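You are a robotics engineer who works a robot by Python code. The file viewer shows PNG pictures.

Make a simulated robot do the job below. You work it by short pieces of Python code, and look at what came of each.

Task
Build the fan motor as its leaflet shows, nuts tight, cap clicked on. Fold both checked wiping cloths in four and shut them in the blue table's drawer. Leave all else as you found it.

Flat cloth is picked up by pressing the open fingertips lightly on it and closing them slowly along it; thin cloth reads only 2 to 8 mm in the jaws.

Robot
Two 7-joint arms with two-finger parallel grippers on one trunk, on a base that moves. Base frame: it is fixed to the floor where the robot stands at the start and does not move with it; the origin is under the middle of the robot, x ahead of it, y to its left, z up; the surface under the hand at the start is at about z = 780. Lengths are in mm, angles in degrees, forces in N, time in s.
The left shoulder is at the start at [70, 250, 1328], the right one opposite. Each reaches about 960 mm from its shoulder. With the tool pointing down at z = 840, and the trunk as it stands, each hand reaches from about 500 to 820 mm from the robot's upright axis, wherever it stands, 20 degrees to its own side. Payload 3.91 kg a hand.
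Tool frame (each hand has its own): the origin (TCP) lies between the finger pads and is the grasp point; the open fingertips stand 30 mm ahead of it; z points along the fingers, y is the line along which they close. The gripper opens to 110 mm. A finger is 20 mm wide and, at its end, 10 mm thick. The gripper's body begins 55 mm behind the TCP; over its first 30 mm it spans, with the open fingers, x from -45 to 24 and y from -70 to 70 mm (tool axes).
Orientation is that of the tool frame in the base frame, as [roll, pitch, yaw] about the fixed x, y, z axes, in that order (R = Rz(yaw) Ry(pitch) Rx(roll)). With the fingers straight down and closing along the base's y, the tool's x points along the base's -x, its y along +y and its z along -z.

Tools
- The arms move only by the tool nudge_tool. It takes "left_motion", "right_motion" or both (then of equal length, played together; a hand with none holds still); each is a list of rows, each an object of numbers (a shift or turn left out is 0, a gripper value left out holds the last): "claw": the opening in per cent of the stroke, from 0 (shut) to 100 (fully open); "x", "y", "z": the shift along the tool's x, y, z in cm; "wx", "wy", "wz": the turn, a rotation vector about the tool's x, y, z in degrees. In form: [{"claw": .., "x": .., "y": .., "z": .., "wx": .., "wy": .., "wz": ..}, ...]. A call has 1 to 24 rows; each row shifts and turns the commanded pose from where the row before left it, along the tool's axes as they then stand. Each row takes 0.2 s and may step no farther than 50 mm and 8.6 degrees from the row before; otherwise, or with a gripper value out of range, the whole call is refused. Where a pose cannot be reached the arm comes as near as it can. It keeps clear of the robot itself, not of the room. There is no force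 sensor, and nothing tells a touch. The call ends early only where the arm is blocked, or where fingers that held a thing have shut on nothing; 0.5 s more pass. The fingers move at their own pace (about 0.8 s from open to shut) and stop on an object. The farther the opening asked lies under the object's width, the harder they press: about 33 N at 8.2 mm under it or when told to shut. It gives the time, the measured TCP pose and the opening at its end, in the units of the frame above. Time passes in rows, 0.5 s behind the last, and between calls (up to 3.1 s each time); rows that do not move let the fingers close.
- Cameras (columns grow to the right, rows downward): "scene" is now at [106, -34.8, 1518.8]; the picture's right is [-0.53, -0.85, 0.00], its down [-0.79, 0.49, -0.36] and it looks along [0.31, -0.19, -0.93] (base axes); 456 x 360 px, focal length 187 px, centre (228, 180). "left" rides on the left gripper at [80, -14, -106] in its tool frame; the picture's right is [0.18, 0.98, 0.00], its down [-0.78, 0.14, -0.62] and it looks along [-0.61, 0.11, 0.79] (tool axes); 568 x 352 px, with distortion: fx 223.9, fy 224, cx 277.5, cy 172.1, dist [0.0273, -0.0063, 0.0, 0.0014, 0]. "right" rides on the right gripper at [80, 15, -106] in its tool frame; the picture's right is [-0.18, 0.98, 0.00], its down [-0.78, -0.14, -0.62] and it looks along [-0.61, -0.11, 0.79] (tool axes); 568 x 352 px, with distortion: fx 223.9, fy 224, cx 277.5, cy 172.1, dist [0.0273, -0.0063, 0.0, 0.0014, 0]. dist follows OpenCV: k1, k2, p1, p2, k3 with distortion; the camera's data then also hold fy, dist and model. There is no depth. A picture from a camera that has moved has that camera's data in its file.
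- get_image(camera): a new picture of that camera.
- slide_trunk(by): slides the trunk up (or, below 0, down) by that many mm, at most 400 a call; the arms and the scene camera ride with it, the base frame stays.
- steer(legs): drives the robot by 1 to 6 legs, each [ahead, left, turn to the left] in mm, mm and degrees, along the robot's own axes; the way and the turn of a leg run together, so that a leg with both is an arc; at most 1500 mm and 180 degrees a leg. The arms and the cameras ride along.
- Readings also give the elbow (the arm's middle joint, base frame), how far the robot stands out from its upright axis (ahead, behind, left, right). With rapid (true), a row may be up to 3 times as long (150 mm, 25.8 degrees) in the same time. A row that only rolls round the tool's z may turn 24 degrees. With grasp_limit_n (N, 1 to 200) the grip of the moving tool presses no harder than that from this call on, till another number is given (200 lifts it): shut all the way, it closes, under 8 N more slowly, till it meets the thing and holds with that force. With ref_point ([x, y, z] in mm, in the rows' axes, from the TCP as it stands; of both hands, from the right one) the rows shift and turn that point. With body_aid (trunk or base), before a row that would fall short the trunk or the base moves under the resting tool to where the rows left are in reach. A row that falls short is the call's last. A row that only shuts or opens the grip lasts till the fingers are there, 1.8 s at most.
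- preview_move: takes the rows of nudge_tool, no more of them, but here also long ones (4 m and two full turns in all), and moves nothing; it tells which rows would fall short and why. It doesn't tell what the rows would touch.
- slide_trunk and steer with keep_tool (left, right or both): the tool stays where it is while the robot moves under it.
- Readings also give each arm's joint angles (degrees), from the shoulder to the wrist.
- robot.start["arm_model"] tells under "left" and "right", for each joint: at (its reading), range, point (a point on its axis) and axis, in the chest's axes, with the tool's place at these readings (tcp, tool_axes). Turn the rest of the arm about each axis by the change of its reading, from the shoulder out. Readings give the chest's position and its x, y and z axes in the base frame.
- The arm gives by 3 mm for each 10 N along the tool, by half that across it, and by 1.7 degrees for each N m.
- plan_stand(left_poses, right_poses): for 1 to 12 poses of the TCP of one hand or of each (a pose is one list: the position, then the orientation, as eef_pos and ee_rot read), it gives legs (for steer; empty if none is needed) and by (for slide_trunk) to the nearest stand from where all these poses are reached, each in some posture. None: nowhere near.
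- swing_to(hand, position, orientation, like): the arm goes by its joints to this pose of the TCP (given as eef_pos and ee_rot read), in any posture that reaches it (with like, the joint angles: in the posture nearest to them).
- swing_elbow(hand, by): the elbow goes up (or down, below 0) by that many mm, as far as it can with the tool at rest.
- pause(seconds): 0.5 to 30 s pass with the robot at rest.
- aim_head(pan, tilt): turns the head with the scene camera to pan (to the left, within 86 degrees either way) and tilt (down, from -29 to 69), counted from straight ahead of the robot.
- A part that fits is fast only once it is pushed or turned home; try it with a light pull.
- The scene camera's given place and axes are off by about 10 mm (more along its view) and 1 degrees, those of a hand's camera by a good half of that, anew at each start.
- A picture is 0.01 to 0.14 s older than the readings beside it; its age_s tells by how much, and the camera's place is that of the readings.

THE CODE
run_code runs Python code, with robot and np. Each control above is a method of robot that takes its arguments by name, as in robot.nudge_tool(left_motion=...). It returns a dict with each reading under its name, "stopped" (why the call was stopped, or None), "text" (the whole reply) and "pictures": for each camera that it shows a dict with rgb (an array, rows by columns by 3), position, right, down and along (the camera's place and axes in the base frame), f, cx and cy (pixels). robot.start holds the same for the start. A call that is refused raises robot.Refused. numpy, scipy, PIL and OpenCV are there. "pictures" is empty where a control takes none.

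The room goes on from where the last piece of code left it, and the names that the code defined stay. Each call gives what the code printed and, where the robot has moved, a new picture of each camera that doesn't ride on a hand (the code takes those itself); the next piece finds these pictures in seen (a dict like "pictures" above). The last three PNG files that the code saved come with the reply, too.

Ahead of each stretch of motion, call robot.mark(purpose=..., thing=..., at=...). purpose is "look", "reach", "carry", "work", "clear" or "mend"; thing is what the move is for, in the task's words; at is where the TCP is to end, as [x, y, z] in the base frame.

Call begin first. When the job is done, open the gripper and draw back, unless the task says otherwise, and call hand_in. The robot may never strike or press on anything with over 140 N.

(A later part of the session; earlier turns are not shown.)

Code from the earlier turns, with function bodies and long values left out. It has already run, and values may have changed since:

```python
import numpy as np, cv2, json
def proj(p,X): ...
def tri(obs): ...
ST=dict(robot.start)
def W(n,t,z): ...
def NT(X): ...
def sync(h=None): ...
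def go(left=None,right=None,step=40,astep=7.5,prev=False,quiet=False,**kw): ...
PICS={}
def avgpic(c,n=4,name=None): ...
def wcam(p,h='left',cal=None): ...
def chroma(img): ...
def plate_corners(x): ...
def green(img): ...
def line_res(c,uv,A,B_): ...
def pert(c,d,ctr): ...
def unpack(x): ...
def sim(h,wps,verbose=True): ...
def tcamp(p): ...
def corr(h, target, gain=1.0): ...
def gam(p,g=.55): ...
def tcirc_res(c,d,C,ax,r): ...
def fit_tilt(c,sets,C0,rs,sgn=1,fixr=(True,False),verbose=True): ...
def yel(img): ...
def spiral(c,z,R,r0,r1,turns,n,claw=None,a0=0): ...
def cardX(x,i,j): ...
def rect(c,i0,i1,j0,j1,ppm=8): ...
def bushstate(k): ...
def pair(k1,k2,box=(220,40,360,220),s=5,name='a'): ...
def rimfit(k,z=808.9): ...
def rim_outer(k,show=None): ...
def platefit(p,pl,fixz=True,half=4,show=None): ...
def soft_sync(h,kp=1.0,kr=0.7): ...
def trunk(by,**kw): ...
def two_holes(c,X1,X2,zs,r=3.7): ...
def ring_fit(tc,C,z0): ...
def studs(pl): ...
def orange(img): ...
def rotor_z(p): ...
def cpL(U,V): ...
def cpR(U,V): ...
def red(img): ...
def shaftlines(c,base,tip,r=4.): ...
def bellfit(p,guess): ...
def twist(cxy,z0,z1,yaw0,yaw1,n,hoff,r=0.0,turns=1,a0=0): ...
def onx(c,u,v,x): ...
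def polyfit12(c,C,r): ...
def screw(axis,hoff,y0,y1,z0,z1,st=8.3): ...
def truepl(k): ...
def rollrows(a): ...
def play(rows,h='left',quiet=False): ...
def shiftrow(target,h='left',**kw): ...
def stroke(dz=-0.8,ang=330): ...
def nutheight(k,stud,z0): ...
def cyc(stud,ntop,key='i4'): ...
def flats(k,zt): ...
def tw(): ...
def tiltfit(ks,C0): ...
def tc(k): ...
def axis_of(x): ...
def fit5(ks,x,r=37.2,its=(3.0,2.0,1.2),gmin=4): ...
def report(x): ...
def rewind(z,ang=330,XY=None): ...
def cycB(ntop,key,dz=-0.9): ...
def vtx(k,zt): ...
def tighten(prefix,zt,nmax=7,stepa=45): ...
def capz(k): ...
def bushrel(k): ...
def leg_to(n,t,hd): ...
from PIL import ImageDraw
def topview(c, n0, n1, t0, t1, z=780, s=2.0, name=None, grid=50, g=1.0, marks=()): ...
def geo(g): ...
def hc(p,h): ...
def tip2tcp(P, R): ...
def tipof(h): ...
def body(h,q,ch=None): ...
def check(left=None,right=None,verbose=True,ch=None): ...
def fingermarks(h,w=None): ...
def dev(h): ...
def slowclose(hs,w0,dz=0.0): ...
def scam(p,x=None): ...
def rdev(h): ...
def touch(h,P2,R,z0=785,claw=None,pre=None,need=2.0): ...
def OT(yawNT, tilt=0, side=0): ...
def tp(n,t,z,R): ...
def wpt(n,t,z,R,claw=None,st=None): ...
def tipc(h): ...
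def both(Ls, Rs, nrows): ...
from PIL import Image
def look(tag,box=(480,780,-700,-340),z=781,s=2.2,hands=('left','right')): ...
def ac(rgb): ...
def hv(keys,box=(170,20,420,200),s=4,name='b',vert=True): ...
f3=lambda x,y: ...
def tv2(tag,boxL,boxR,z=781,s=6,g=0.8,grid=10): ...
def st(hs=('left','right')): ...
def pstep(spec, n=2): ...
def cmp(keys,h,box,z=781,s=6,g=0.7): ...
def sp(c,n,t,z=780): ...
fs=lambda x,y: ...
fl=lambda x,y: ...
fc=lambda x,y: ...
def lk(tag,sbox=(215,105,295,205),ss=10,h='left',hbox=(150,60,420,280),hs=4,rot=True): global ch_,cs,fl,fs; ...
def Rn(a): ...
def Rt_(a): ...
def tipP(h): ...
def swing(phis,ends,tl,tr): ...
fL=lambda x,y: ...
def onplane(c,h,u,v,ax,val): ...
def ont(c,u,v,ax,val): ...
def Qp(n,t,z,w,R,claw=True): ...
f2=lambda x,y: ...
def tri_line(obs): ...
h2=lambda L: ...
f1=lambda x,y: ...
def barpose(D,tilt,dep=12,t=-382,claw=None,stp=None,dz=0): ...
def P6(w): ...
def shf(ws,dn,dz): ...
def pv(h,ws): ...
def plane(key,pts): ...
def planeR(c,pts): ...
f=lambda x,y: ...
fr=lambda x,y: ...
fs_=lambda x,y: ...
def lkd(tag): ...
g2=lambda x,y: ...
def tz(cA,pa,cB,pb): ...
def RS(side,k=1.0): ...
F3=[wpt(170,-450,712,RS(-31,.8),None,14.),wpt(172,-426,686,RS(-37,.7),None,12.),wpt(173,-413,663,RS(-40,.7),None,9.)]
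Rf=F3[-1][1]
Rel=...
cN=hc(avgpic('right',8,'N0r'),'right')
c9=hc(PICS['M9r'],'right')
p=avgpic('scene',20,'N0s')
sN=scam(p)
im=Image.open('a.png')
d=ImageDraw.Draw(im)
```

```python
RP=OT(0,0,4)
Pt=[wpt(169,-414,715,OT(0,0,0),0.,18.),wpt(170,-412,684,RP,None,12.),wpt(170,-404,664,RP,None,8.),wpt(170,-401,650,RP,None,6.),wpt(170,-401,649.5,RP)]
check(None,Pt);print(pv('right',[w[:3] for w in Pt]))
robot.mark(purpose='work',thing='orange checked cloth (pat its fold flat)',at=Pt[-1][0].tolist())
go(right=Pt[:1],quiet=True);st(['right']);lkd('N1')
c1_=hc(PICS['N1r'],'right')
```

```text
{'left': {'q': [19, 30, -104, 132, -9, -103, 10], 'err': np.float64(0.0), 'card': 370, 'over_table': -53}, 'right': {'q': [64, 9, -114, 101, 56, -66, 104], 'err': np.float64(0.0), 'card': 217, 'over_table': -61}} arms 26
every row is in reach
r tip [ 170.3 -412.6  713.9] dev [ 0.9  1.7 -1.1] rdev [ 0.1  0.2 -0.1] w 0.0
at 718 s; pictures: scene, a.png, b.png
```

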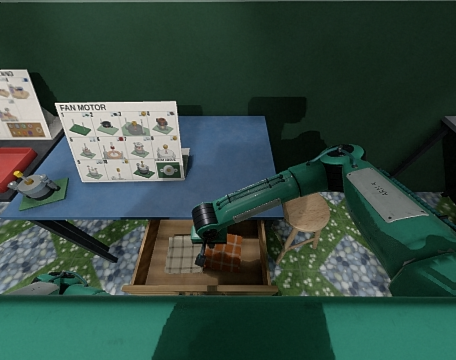

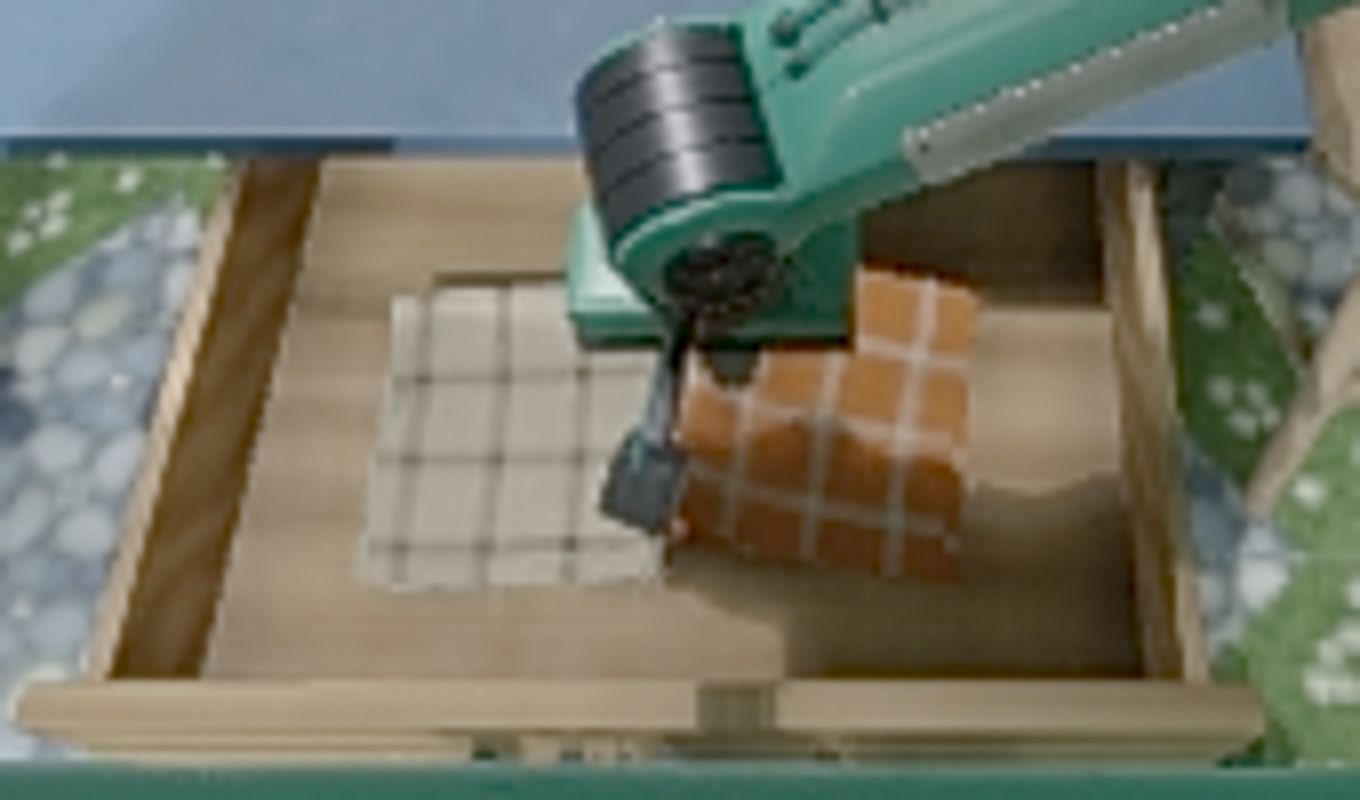

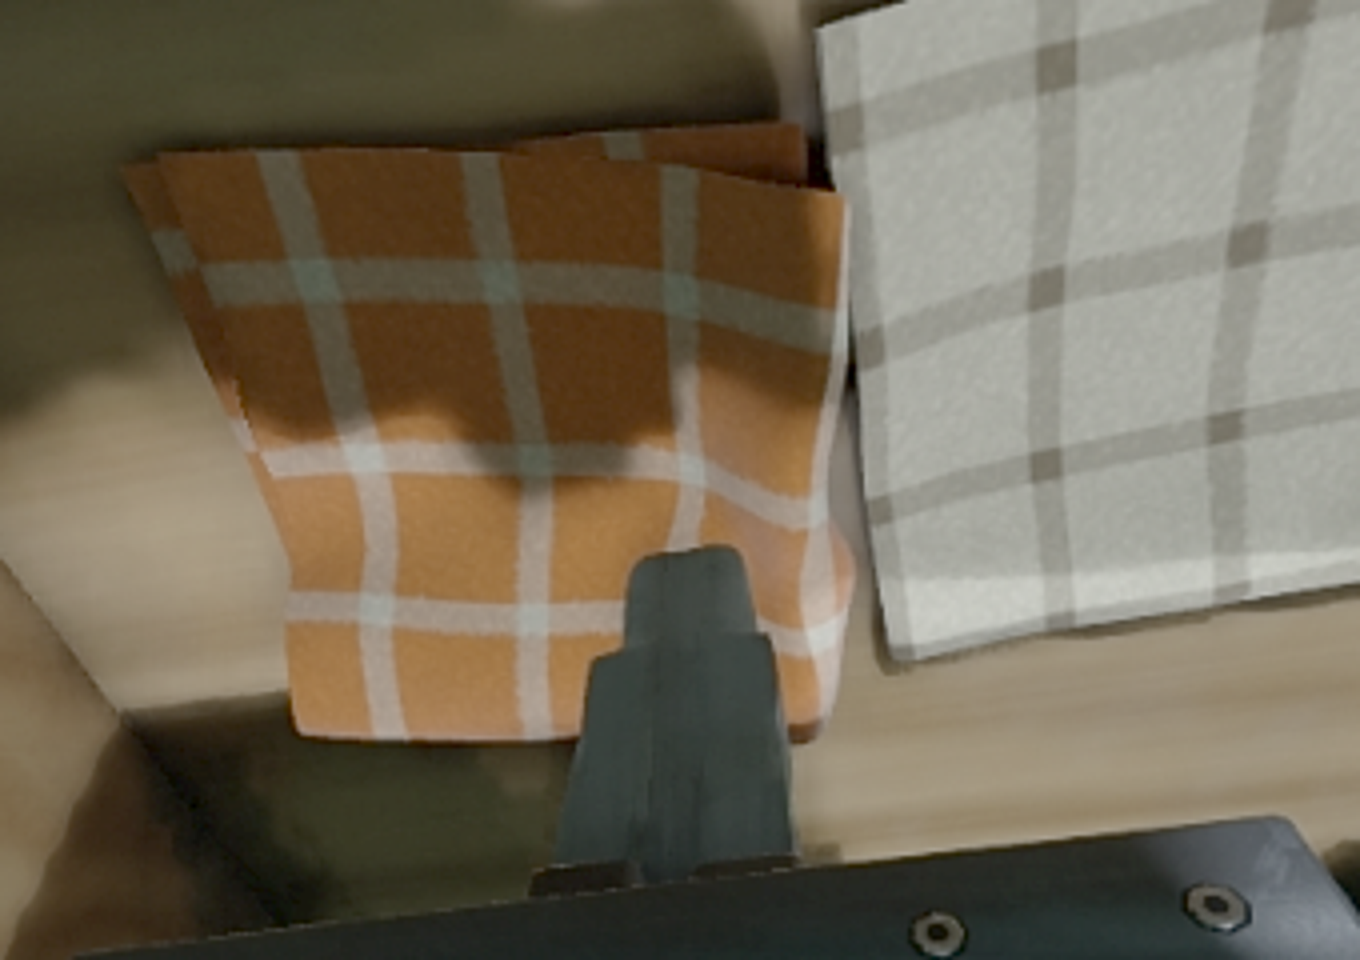

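```python
for nm,a,b in(('crest mid',(838,418),(815,512)),('crest near',(868,260),(835,335)),('near corner',(878,142),(845,195)),('inner near',(858,73),(802,126)),('root mid',(757,372),(690,468)),('root near',(755,218),(680,298)),('b2',(638,347),(535,460)),('crest far',(840,528),(820,642)),('far',(448,540),(297,732)),('c1',(510,455),(376,612)),('corner1',(385,76),(161,154))):
    X,res=tri([(cN,*g2(*a)),(c1_,*g2(*b))]);print(nm,NT(X),res)
```

```text
crest mid [ 176.  -388.4  677.8] [array([-0.,  0.]), array([-0. , -0.1])]
crest near [ 143.  -380.6  669. ] [array([-0. ,  0.5]), array([-0. , -0.5])]
near corner [ 119.7 -376.8  669.2] [array([-0. , -0.1]), array([0. , 0.2])]
inner near [ 109.1 -382.6  658.5] [array([0. , 0.2]), array([-0. , -0.2])]
root mid [ 170.6 -414.6  658.9] [array([ 0. , -0.6]), array([0.1, 0.6])]
root near [ 134.5 -410.1  656.9] [array([0. , 0.1]), array([-0. , -0.1])]
b2 [ 163.4 -449.4  656.5] [array([-0. , -0.2]), array([0. , 0.2])]
crest far [ 207.  -390.5  679.9] [array([-0.2,  0.8]), array([ 0.1, -0.9])]
far [ 214.3 -523.2  678.7] [array([ 0. , -0.1]), array([-0. ,  0.2])]
c1 [ 189.2 -494.8  669. ] [array([ 0. , -0.1]), array([0. , 0.2])]
corner1 [  93.8 -499.   659.1] [array([0.2, 0.3]), array([-0.3, -0.4])]
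at 718 s; pictures: none, as the robot has not moved
```

```python
RP=OT(0,0,4)
Pt=[wpt(171,-402,684,RP,None,16.),wpt(171,-398,664,RP,None,9.),wpt(171,-397,653,RP,None,6.),wpt(171,-397,652.5,RP)]
go(right=Pt,quiet=True);st(['right']);avgpic('right',3,'N2r')
go(right=[wpt(171,-400,680,RP,None,12.),wpt(169,-414,715,OT(0,0,0),None,20.)],quiet=True);avgpic('right',5,'N3r')
hv(['N2r','N3r'],box=(100,0,400,200),s=3.5.__int__())
```

```text
r tip [ 173.2 -395.   651.3] dev [ 1.6  2.5 -1.2] rdev [-0.1   0.01 -0.2 ] w 0.0
at 722 s; pictures: scene, b.png
```

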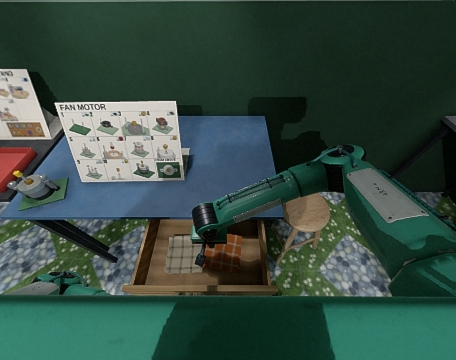

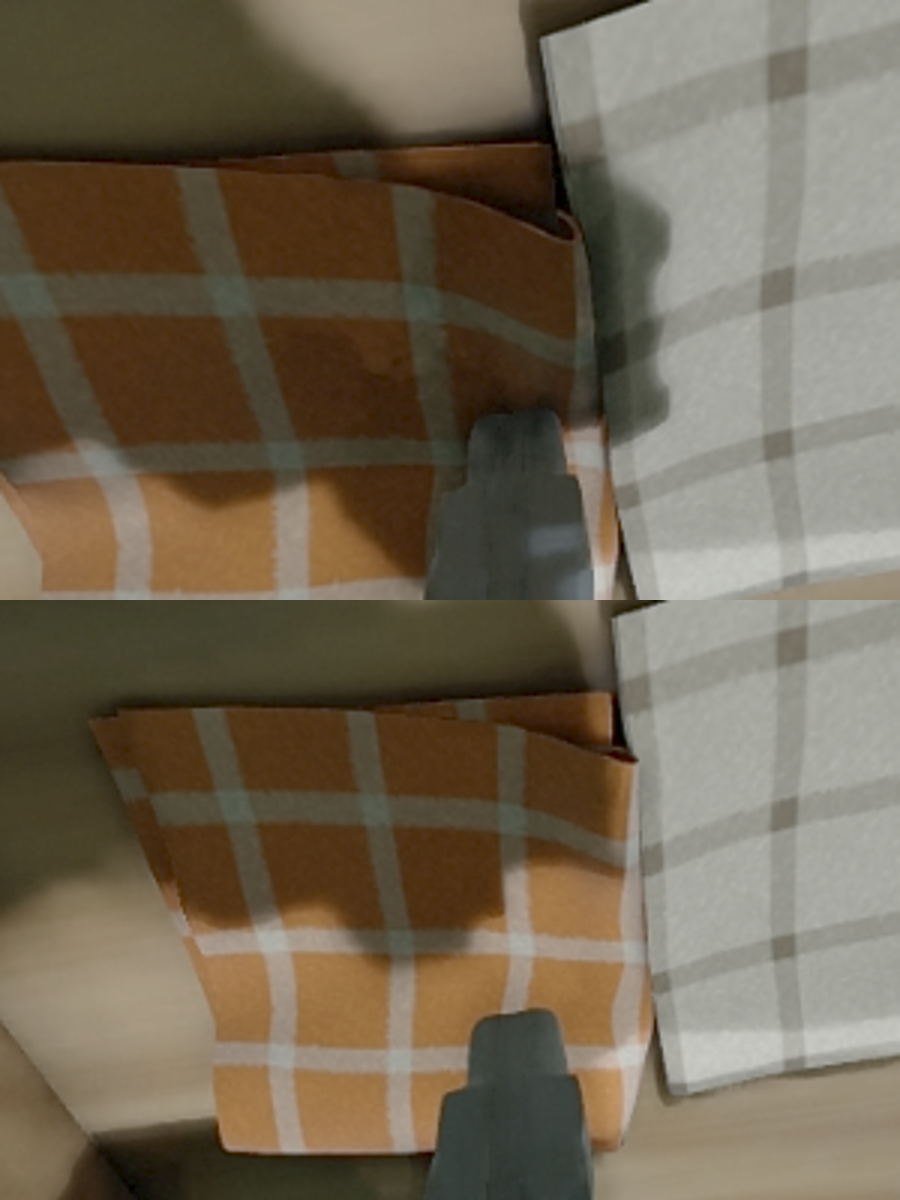

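```python
RQ=OT(0,13,0)
Pt=[wpt(196,-480,708,RQ,None,25.),wpt(206,-502,690,RQ,None,16.),wpt(207,-503,664,RQ,None,9.),wpt(207,-503,655,RQ,None,6.),wpt(207,-503,654.5,RQ)]
Up=[wpt(206,-503,682,RQ,None,12.),wpt(178,-490,730,OT(0,8,8),None,22.)]
check(None,Pt+Up);print(pv('right',[w[:3] for w in Pt+Up]))
w=Pt[-1];print([NT(w[0]+w[1]@v) for v in([80,15,-106],[-45,-70,-55],[-45,-70,-85],[-45,0,-100],[24,-70,-55])])
robot.mark(purpose='work',thing='orange checked cloth (pat its fold flat)',at=Pt[-1][0].tolist())
go(right=Pt+Up,quiet=True);st(['right']);lkd('N4')
```

```text
{'left': {'q': [19, 30, -104, 132, -9, -103, 10], 'err': np.float64(0.0), 'card': 370, 'over_table': -53}, 'right': {'q': [72, 25, -116, 123, 46, -67, 111], 'err': np.float64(0.0), 'card': 229, 'over_table': -53}} arms 42
every row is in reach
[array([  98.3, -488. ,  769.6]), array([ 231.6, -573. ,  748. ]), array([ 224.8, -573. ,  777.3]), array([ 221.5, -503. ,  791.9]), array([ 164.4, -573. ,  732.5])]
r tip [ 170.4 -487.9  728. ] dev [ 1.2  2.5 -0.7] rdev [0.19 0.21 0.11] w 0.0
at 725 s; pictures: scene, a.png, b.png
```

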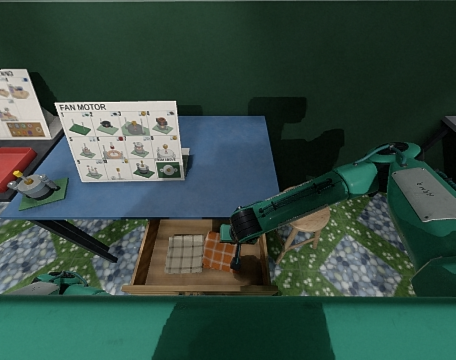

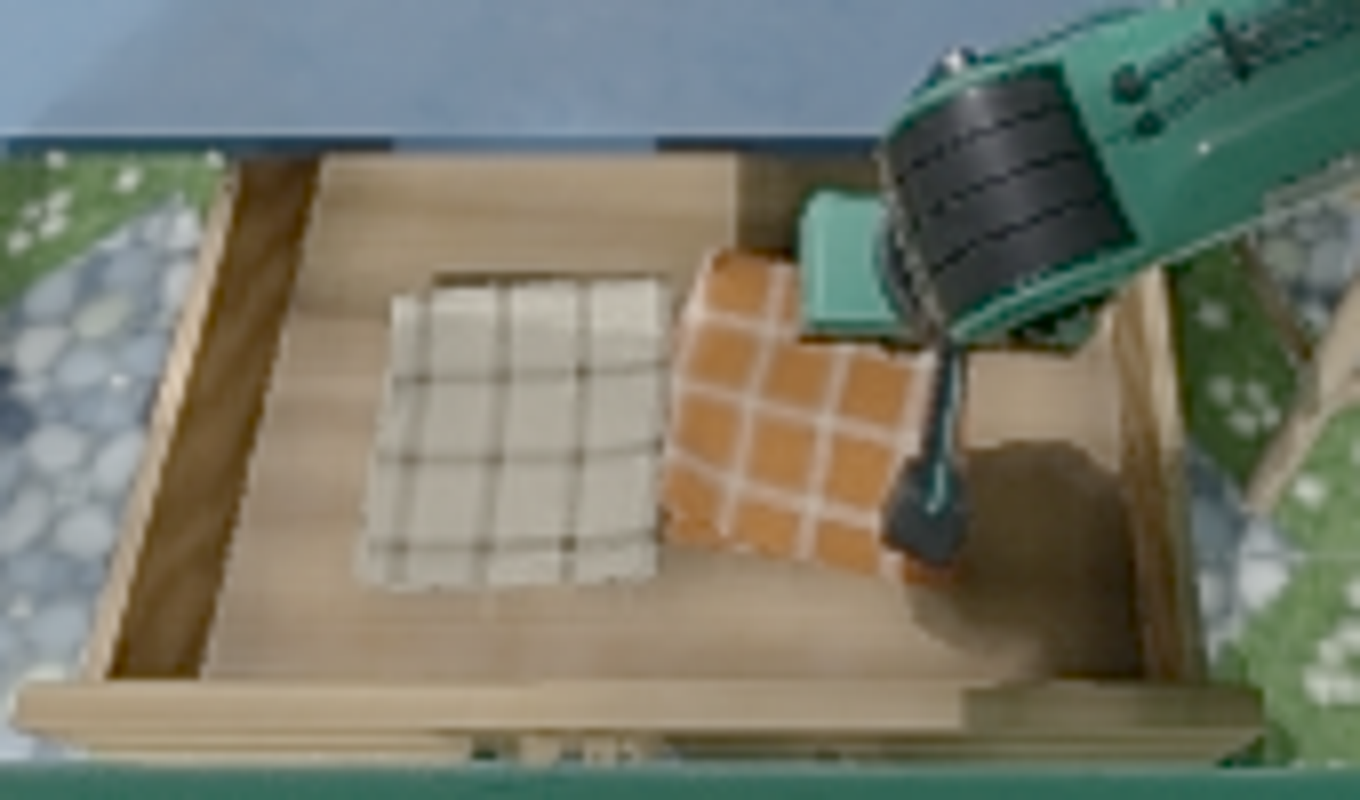

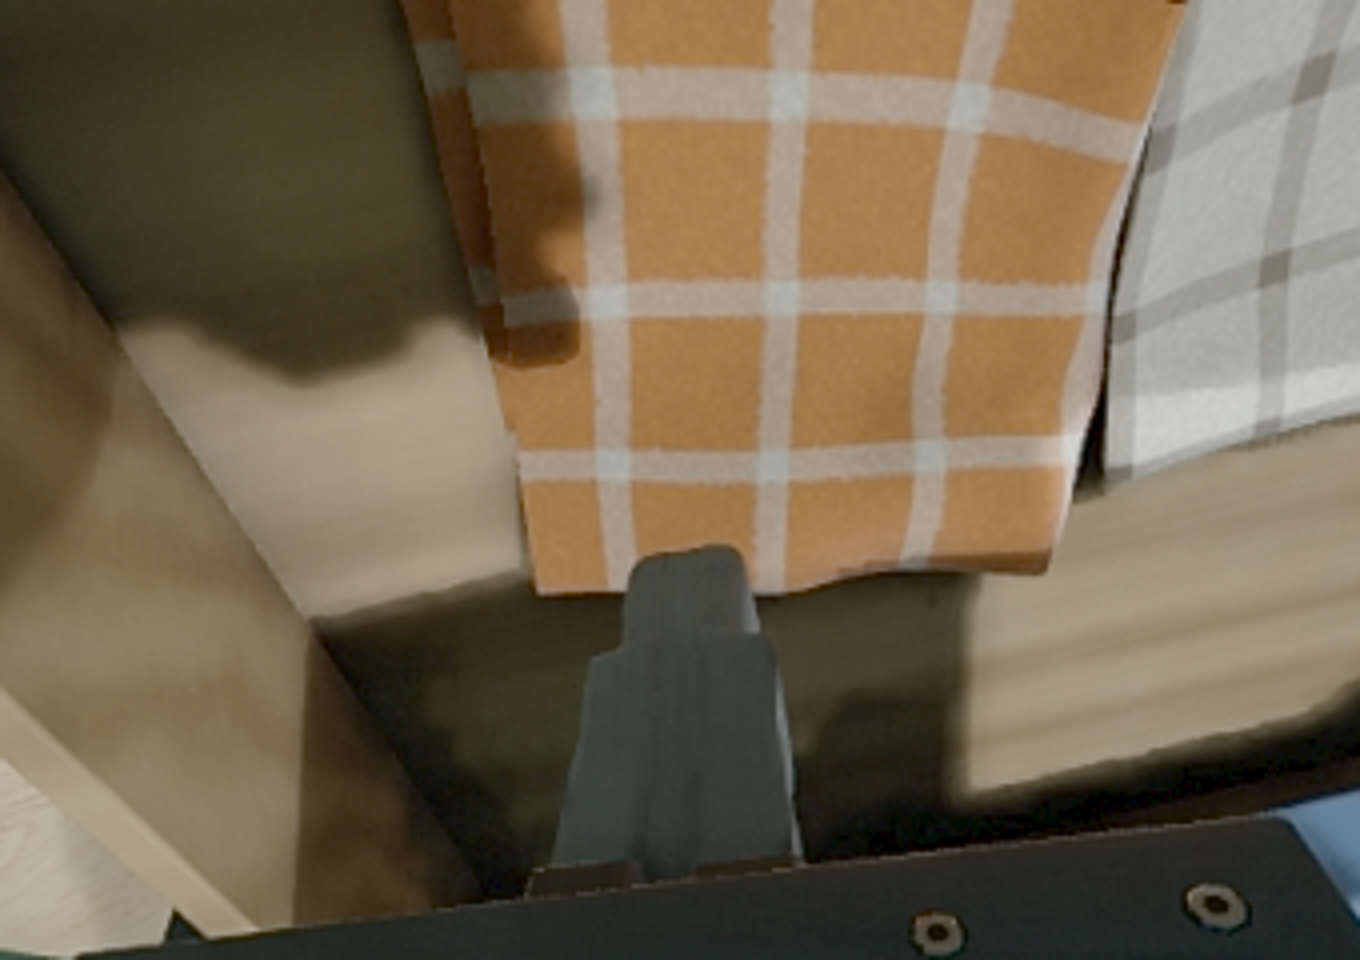

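```python
Out=[wpt(172,-505,785,OT(0,6,16),40.,25.),wpt(170,-590,835,OT(0,0,30),80.,30.)]
check(None,Out);print(pv('right',[w[:3] for w in Out]))
robot.mark(purpose='clear',thing='orange checked cloth',at=Out[-1][0].tolist())
go(right=Out,quiet=True);st();lkd('N5')
topview(hc(PICS['N5r'],'right'),40,290,-610,-170,650,2.8,'c',grid=50,g=0.7)
```

```text
{'left': {'q': [19, 30, -104, 132, -9, -103, 10], 'err': np.float64(0.0), 'card': 370, 'over_table': -53}, 'right': {'q': [84, 59, -116, 135, 71, -41, 78], 'err': np.float64(0.0), 'card': 284, 'over_table': 31}} arms 95
every row is in reach
l tip [  -9.1 -383.3  678.8] dev [ 4.1 -0.1  0.5] rdev [-0.2  -0.27 -0.42] w 11.8 | r tip [ 172.7 -589.   833.6] dev [ 2.4  1.7 -1.4] rdev [-0.1   0.14 -0.04] w 80.0
at 727 s; pictures: scene, a.png, b.png, c.png
```

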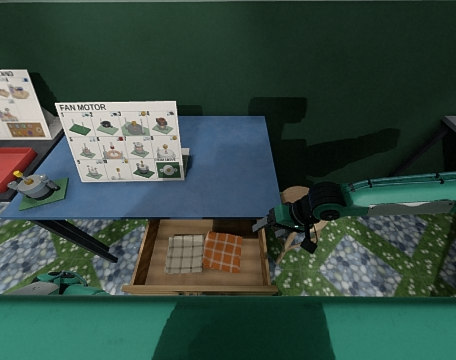

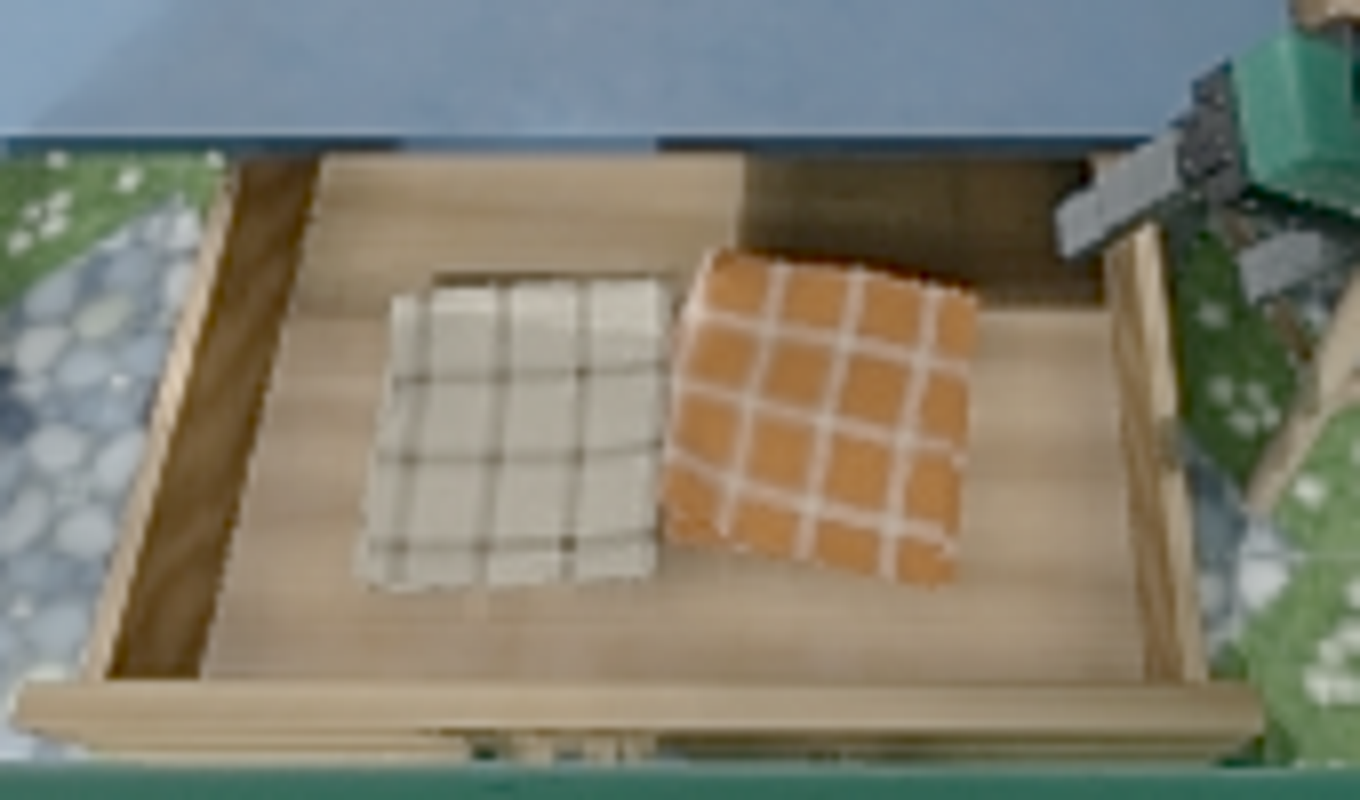

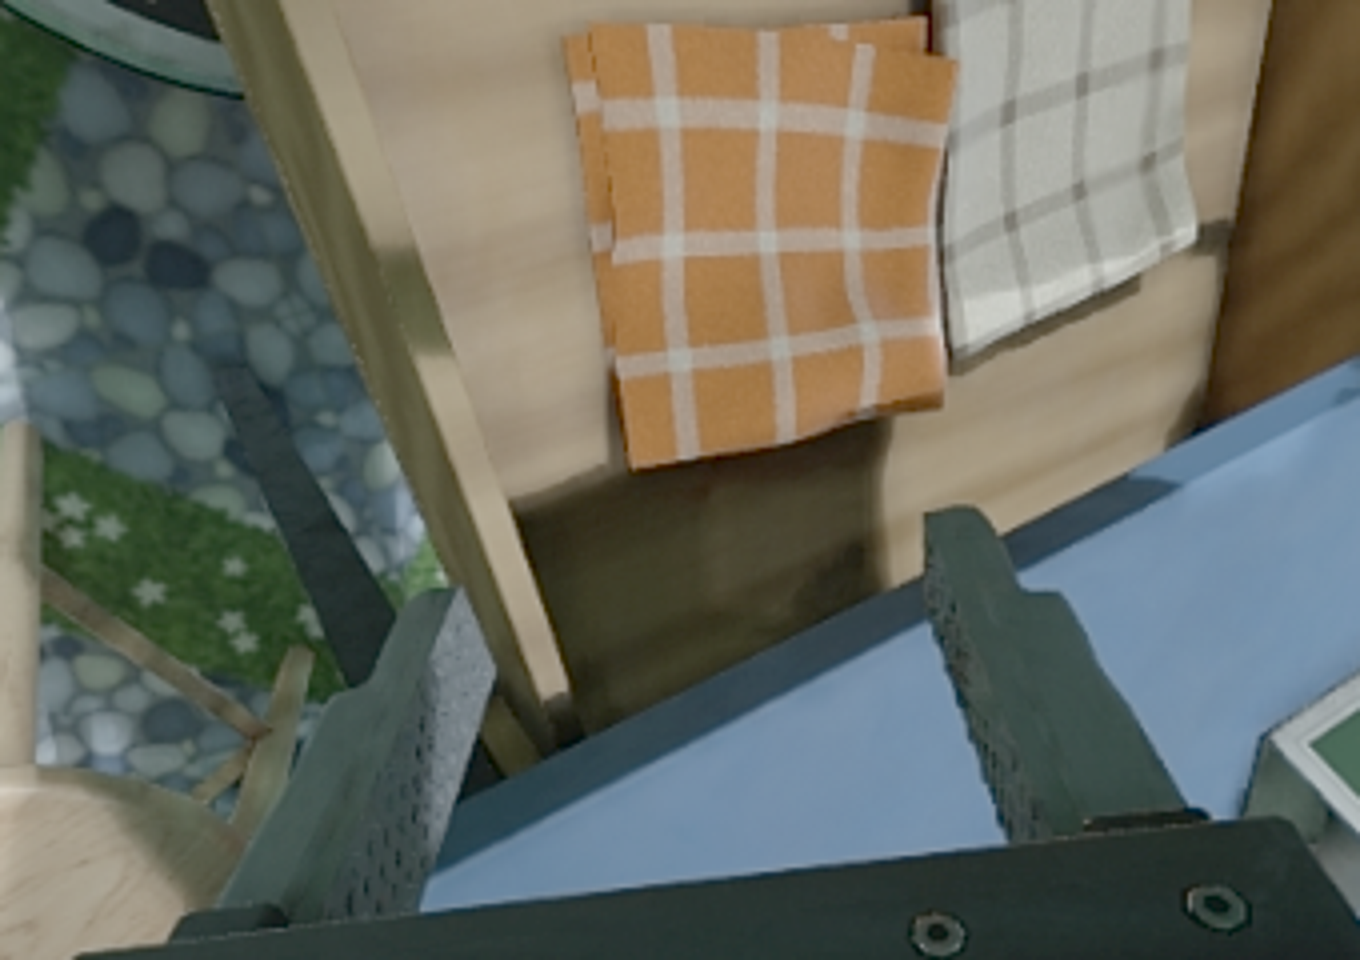

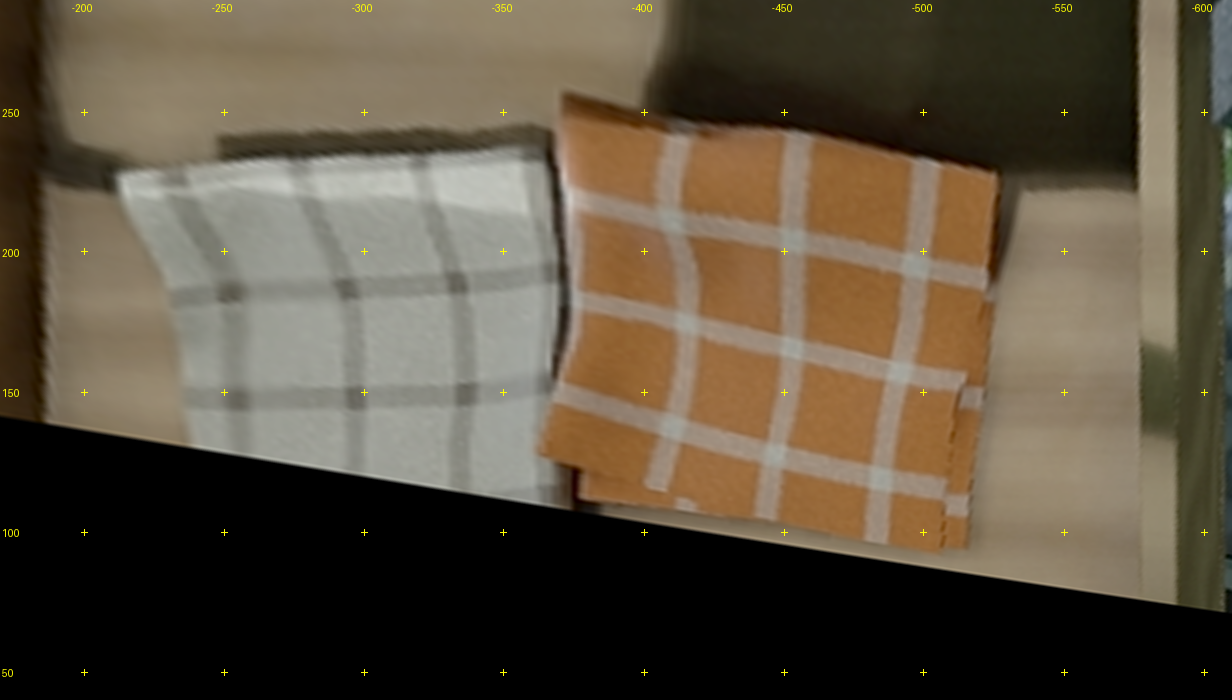

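```python
Lw=[barpose(225,23,dep=11,stp=8.),barpose(140,31,dep=11,stp=20.),barpose(40,42,dep=11,stp=20.),barpose(12,44,dep=11,stp=10.)]
Rw=[wpt(190,-760,880,OT(0,0,20),110.,18.)]
check(Lw,Rw);print(pv('left',[w[:3] for w in Lw+[barpose(-9,45,dep=11)]]),pv('right',[w[:3] for w in Rw]))
robot.mark(purpose='work',thing="blue table's drawer (push shut)",at=barpose(0,45,dep=11)[0].tolist())
r=go(Lw,Rw,quiet=True);st()
if not r['stopped']:
    r=go(left=[barpose(-8,45,dep=11,stp=5.)],quiet=True);st(['left'])
print(NT(np.array(ST['left_elbow'])))
p=avgpic('scene',6,'O0s');Image.fromarray(gam(p)['rgb'][170:310,110:310]).resize((1400,980),Image.BICUBIC).save('a.png')
avgpic('left',4,'O0l');Image.fromarray(np.vstack([gam(PICS[k])['rgb'] for k in('K5l','O0l')])).resize((1136,1408),Image.BICUBIC).save('b.png')
```

```text
{'left': {'q': [34, 31, -97, 118, -13, -88, 7], 'err': np.float64(0.0), 'card': 229, 'over_table': -89}, 'right': {'q': [98, 82, -118, 132, 92, -59, 46], 'err': np.float64(0.0), 'card': 397, 'over_table': 97}} arms 234
every row is in reach every row is in reach
l tip [ 214.2 -382.7  680.4] dev [-3.8 -1.8  0.1] rdev [ 0.9   0.07 -0.21] w 11.8 | r tip [ 192.7 -757.6  878.8] dev [ 2.   3.  -1.3] rdev [-0.1   0.19  0.07] w 110.0
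l tip [ 232.2 -382.5  680.3] dev [-5.8 -2.1 -0.1] rdev [ 1.    0.07 -0.21] w 11.8
[ 83.5 -16.7 901. ]
at 732 s; pictures: scene, a.png, b.png
```

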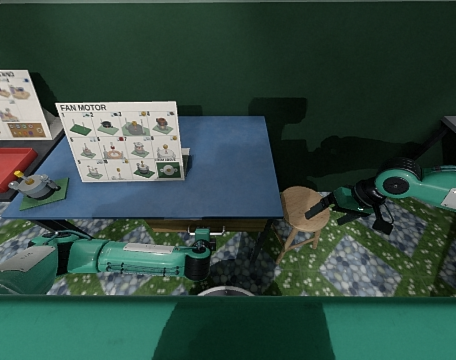

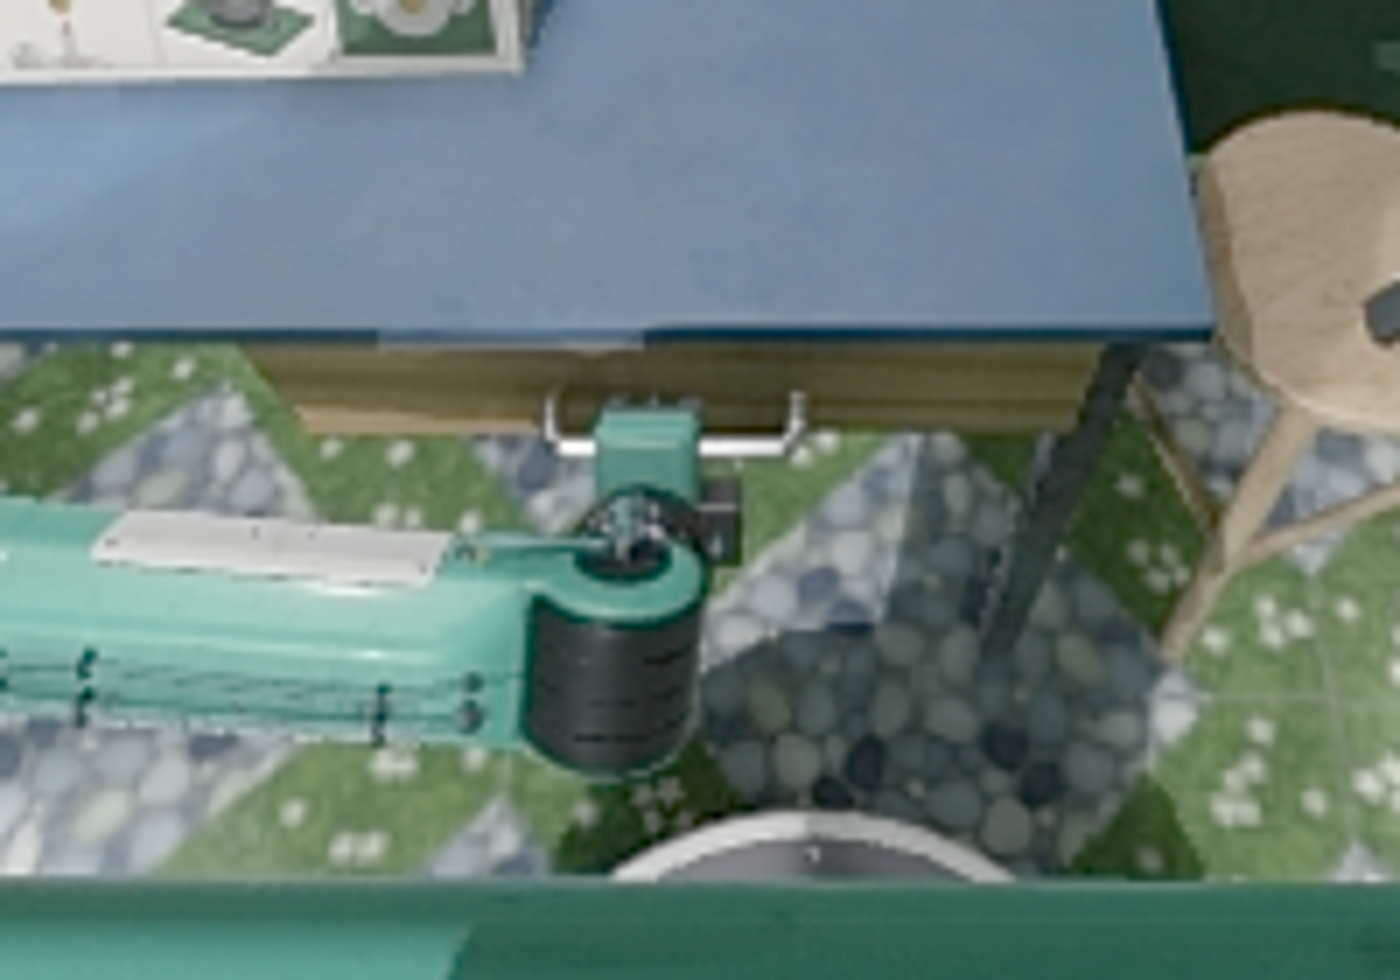

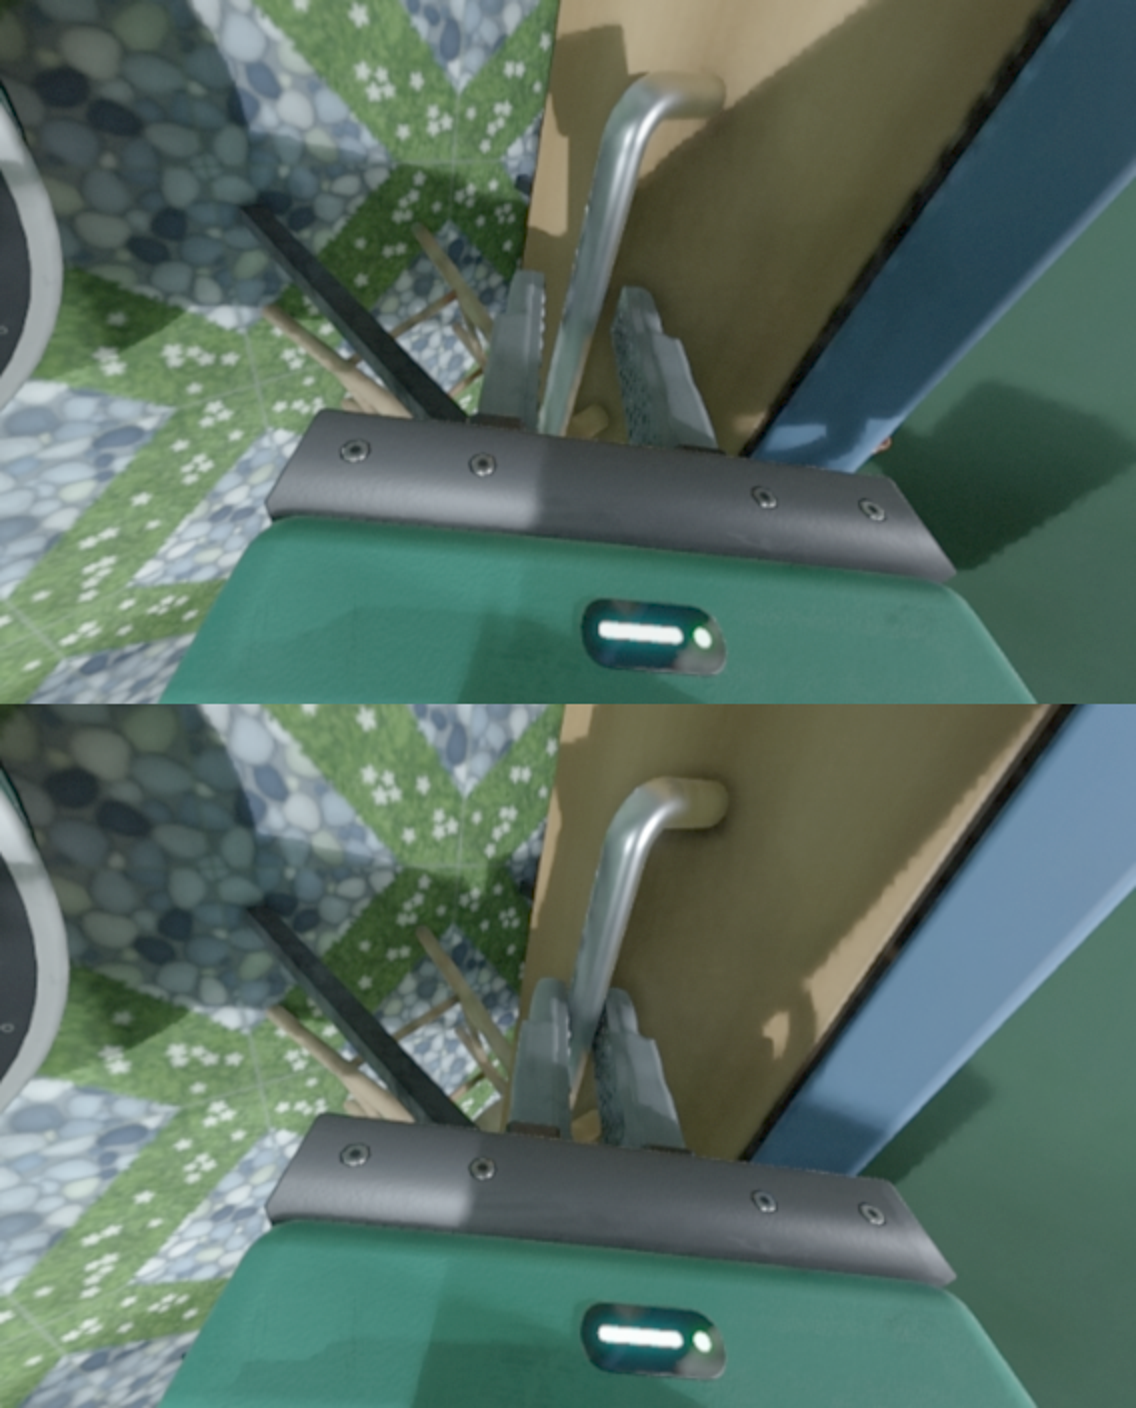

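```python
RHf=OT(-90,38)
Lw=[barpose(-1,45,dep=11,stp=8.),barpose(0,45,dep=11,claw=28.),barpose(0,45,dep=10.5,claw=28.),barpose(0,45,dep=-30,stp=15.),wpt(150,-340,775,OT(-90,42),80.,25.),wpt(120,-250,830,RHf,110.,30.)]
check(Lw,None);print(pv('left',[w[:3] for w in Lw]))
robot.mark(purpose='clear',thing="blue table's drawer handle",at=Lw[-1][0].tolist())
go(left=Lw,quiet=True);st()
p=avgpic('scene',8,'O1s');Image.fromarray(gam(p)['rgb']).resize((1368,1080),Image.BICUBIC).save('a.png')
Image.fromarray(np.vstack([gam(avgpic(h,3,'O1'+h[0]))['rgb'] for h in('left','right')])).resize((1136,1408),Image.BICUBIC).save('b.png')
```

```text
{'left': {'q': [45, 49, -110, 144, -11, -101, 12], 'err': np.float64(57.4), 'card': 218, 'over_table': -90}, 'right': {'q': [98, 82, -118, 132, 92, -59, 46], 'err': np.float64(0.0), 'card': 519, 'over_table': 151}} arms 327
left hand would fall short: row 6 (row 6: joint 4 at its end (1 is at the shoulder); short by 77.0 mm and 3.0 degrees; the last po
l tip [ 143.2 -312.4  790.8] dev [ 37.7 -54.4 -40.2] rdev [-2.9  -0.08 -0.06] w 110.0 | r tip [ 193.1 -757.5  878.4] dev [ 2.5  3.2 -1.7] rdev [-0.1   0.28  0.1 ] w 110.0
at 735 s; pictures: scene, a.png, b.png
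```

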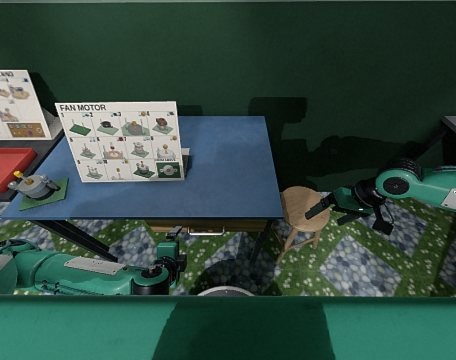

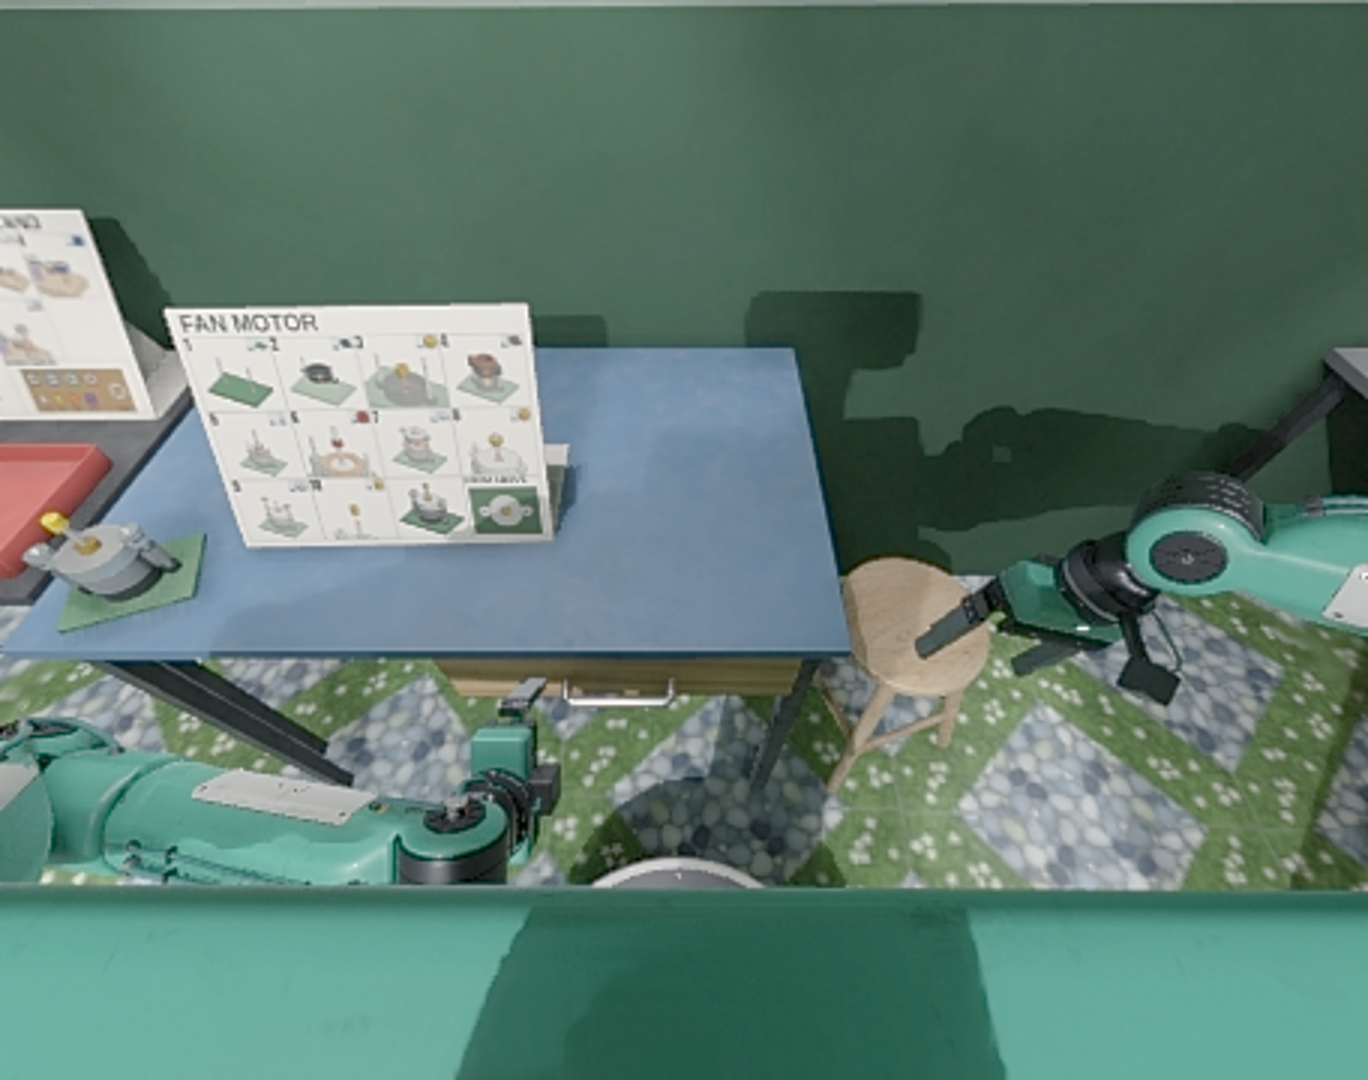

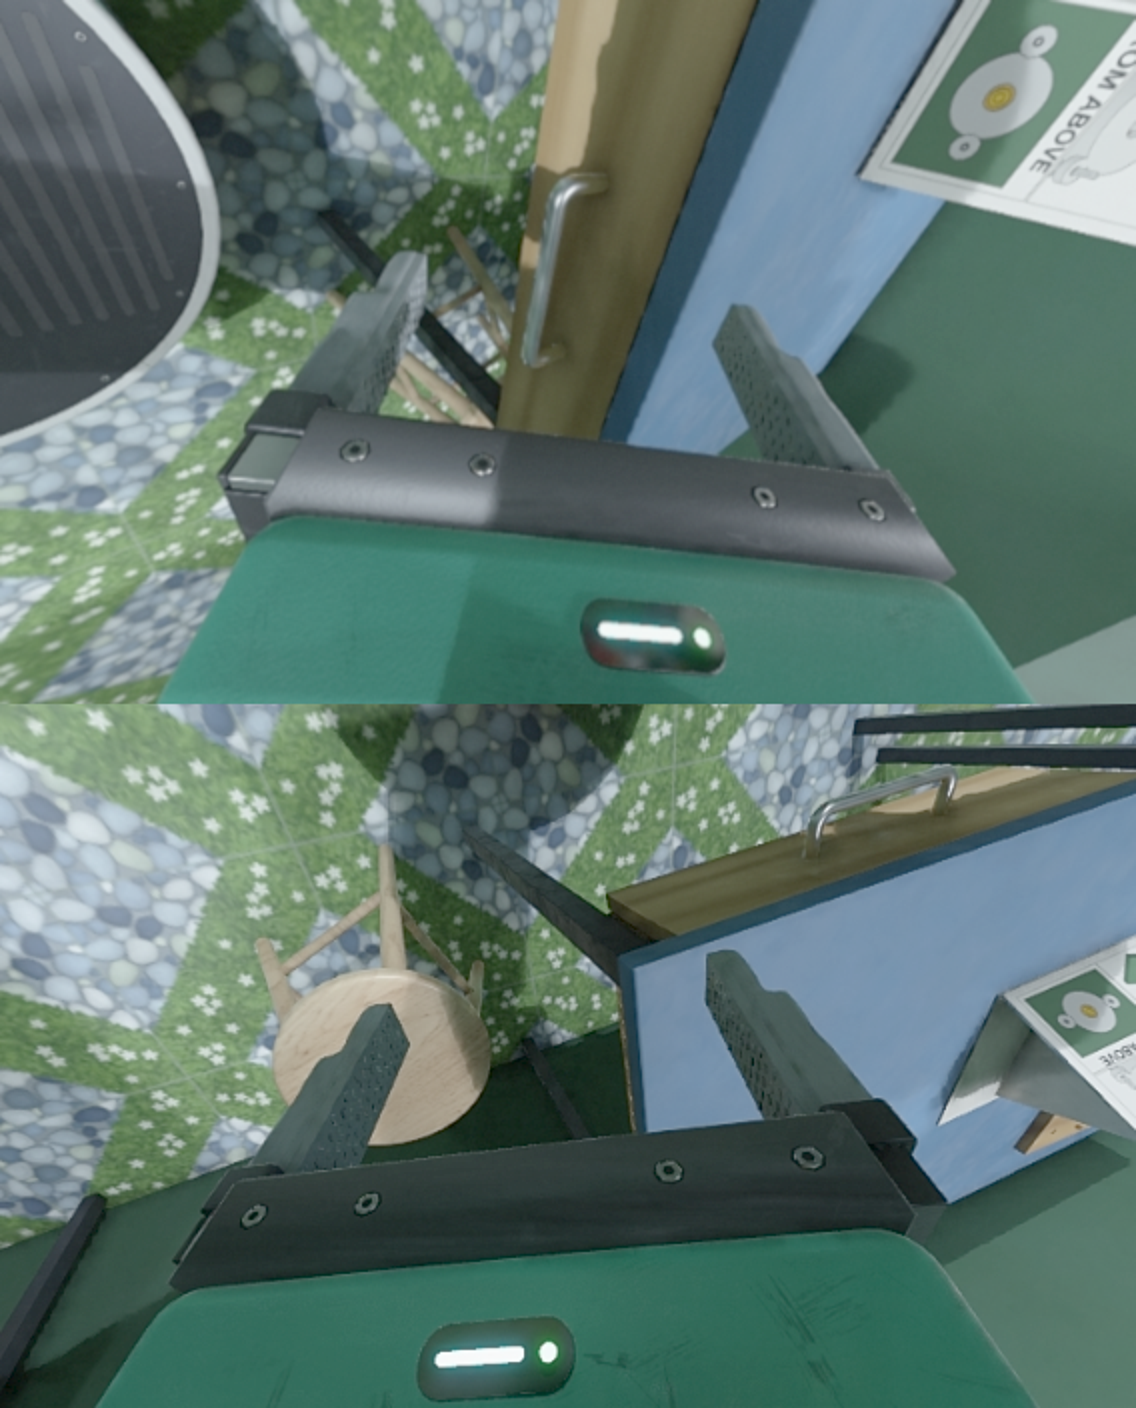

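```python
sync('left')
c=wcam(PICS['O1l'],'left')
im=Image.fromarray(gam(PICS['O1l'])['rgb']).crop((230,50,370,210)).resize((840,960),Image.BICUBIC);d=ImageDraw.Draw(im)
pts=[W(258,-314,688.5),W(223,-314,688.5),W(223,-450,688.5),W(258,-450,688.5)]
for a,b in zip(pts[:-1],pts[1:]):
    q=proj(c,np.array([a+(b-a)*s for s in np.linspace(0,1,12)]));d.line([((u+.5-230)*6,(v+.5-50)*6) for u,v in q],fill='red')
im.save('a.png')
p=avgpic('scene',16,'O2s');m1=np.array(Image.fromarray(gam(p)['rgb'][160:220,0:80]).resize((800,600),Image.BICUBIC))
m2=np.array(Image.fromarray(gam(PICS['L1r'])['rgb'][50:140,400:520]).resize((800,600),Image.BICUBIC).rotate(0))
Image.fromarray(np.hstack([m1,m2])).save('b.png')
print(ST['left_grip_width'],ST['right_grip_width'])
```

```text
110.0 110.0
at 735 s; pictures: a.png, b.png
```

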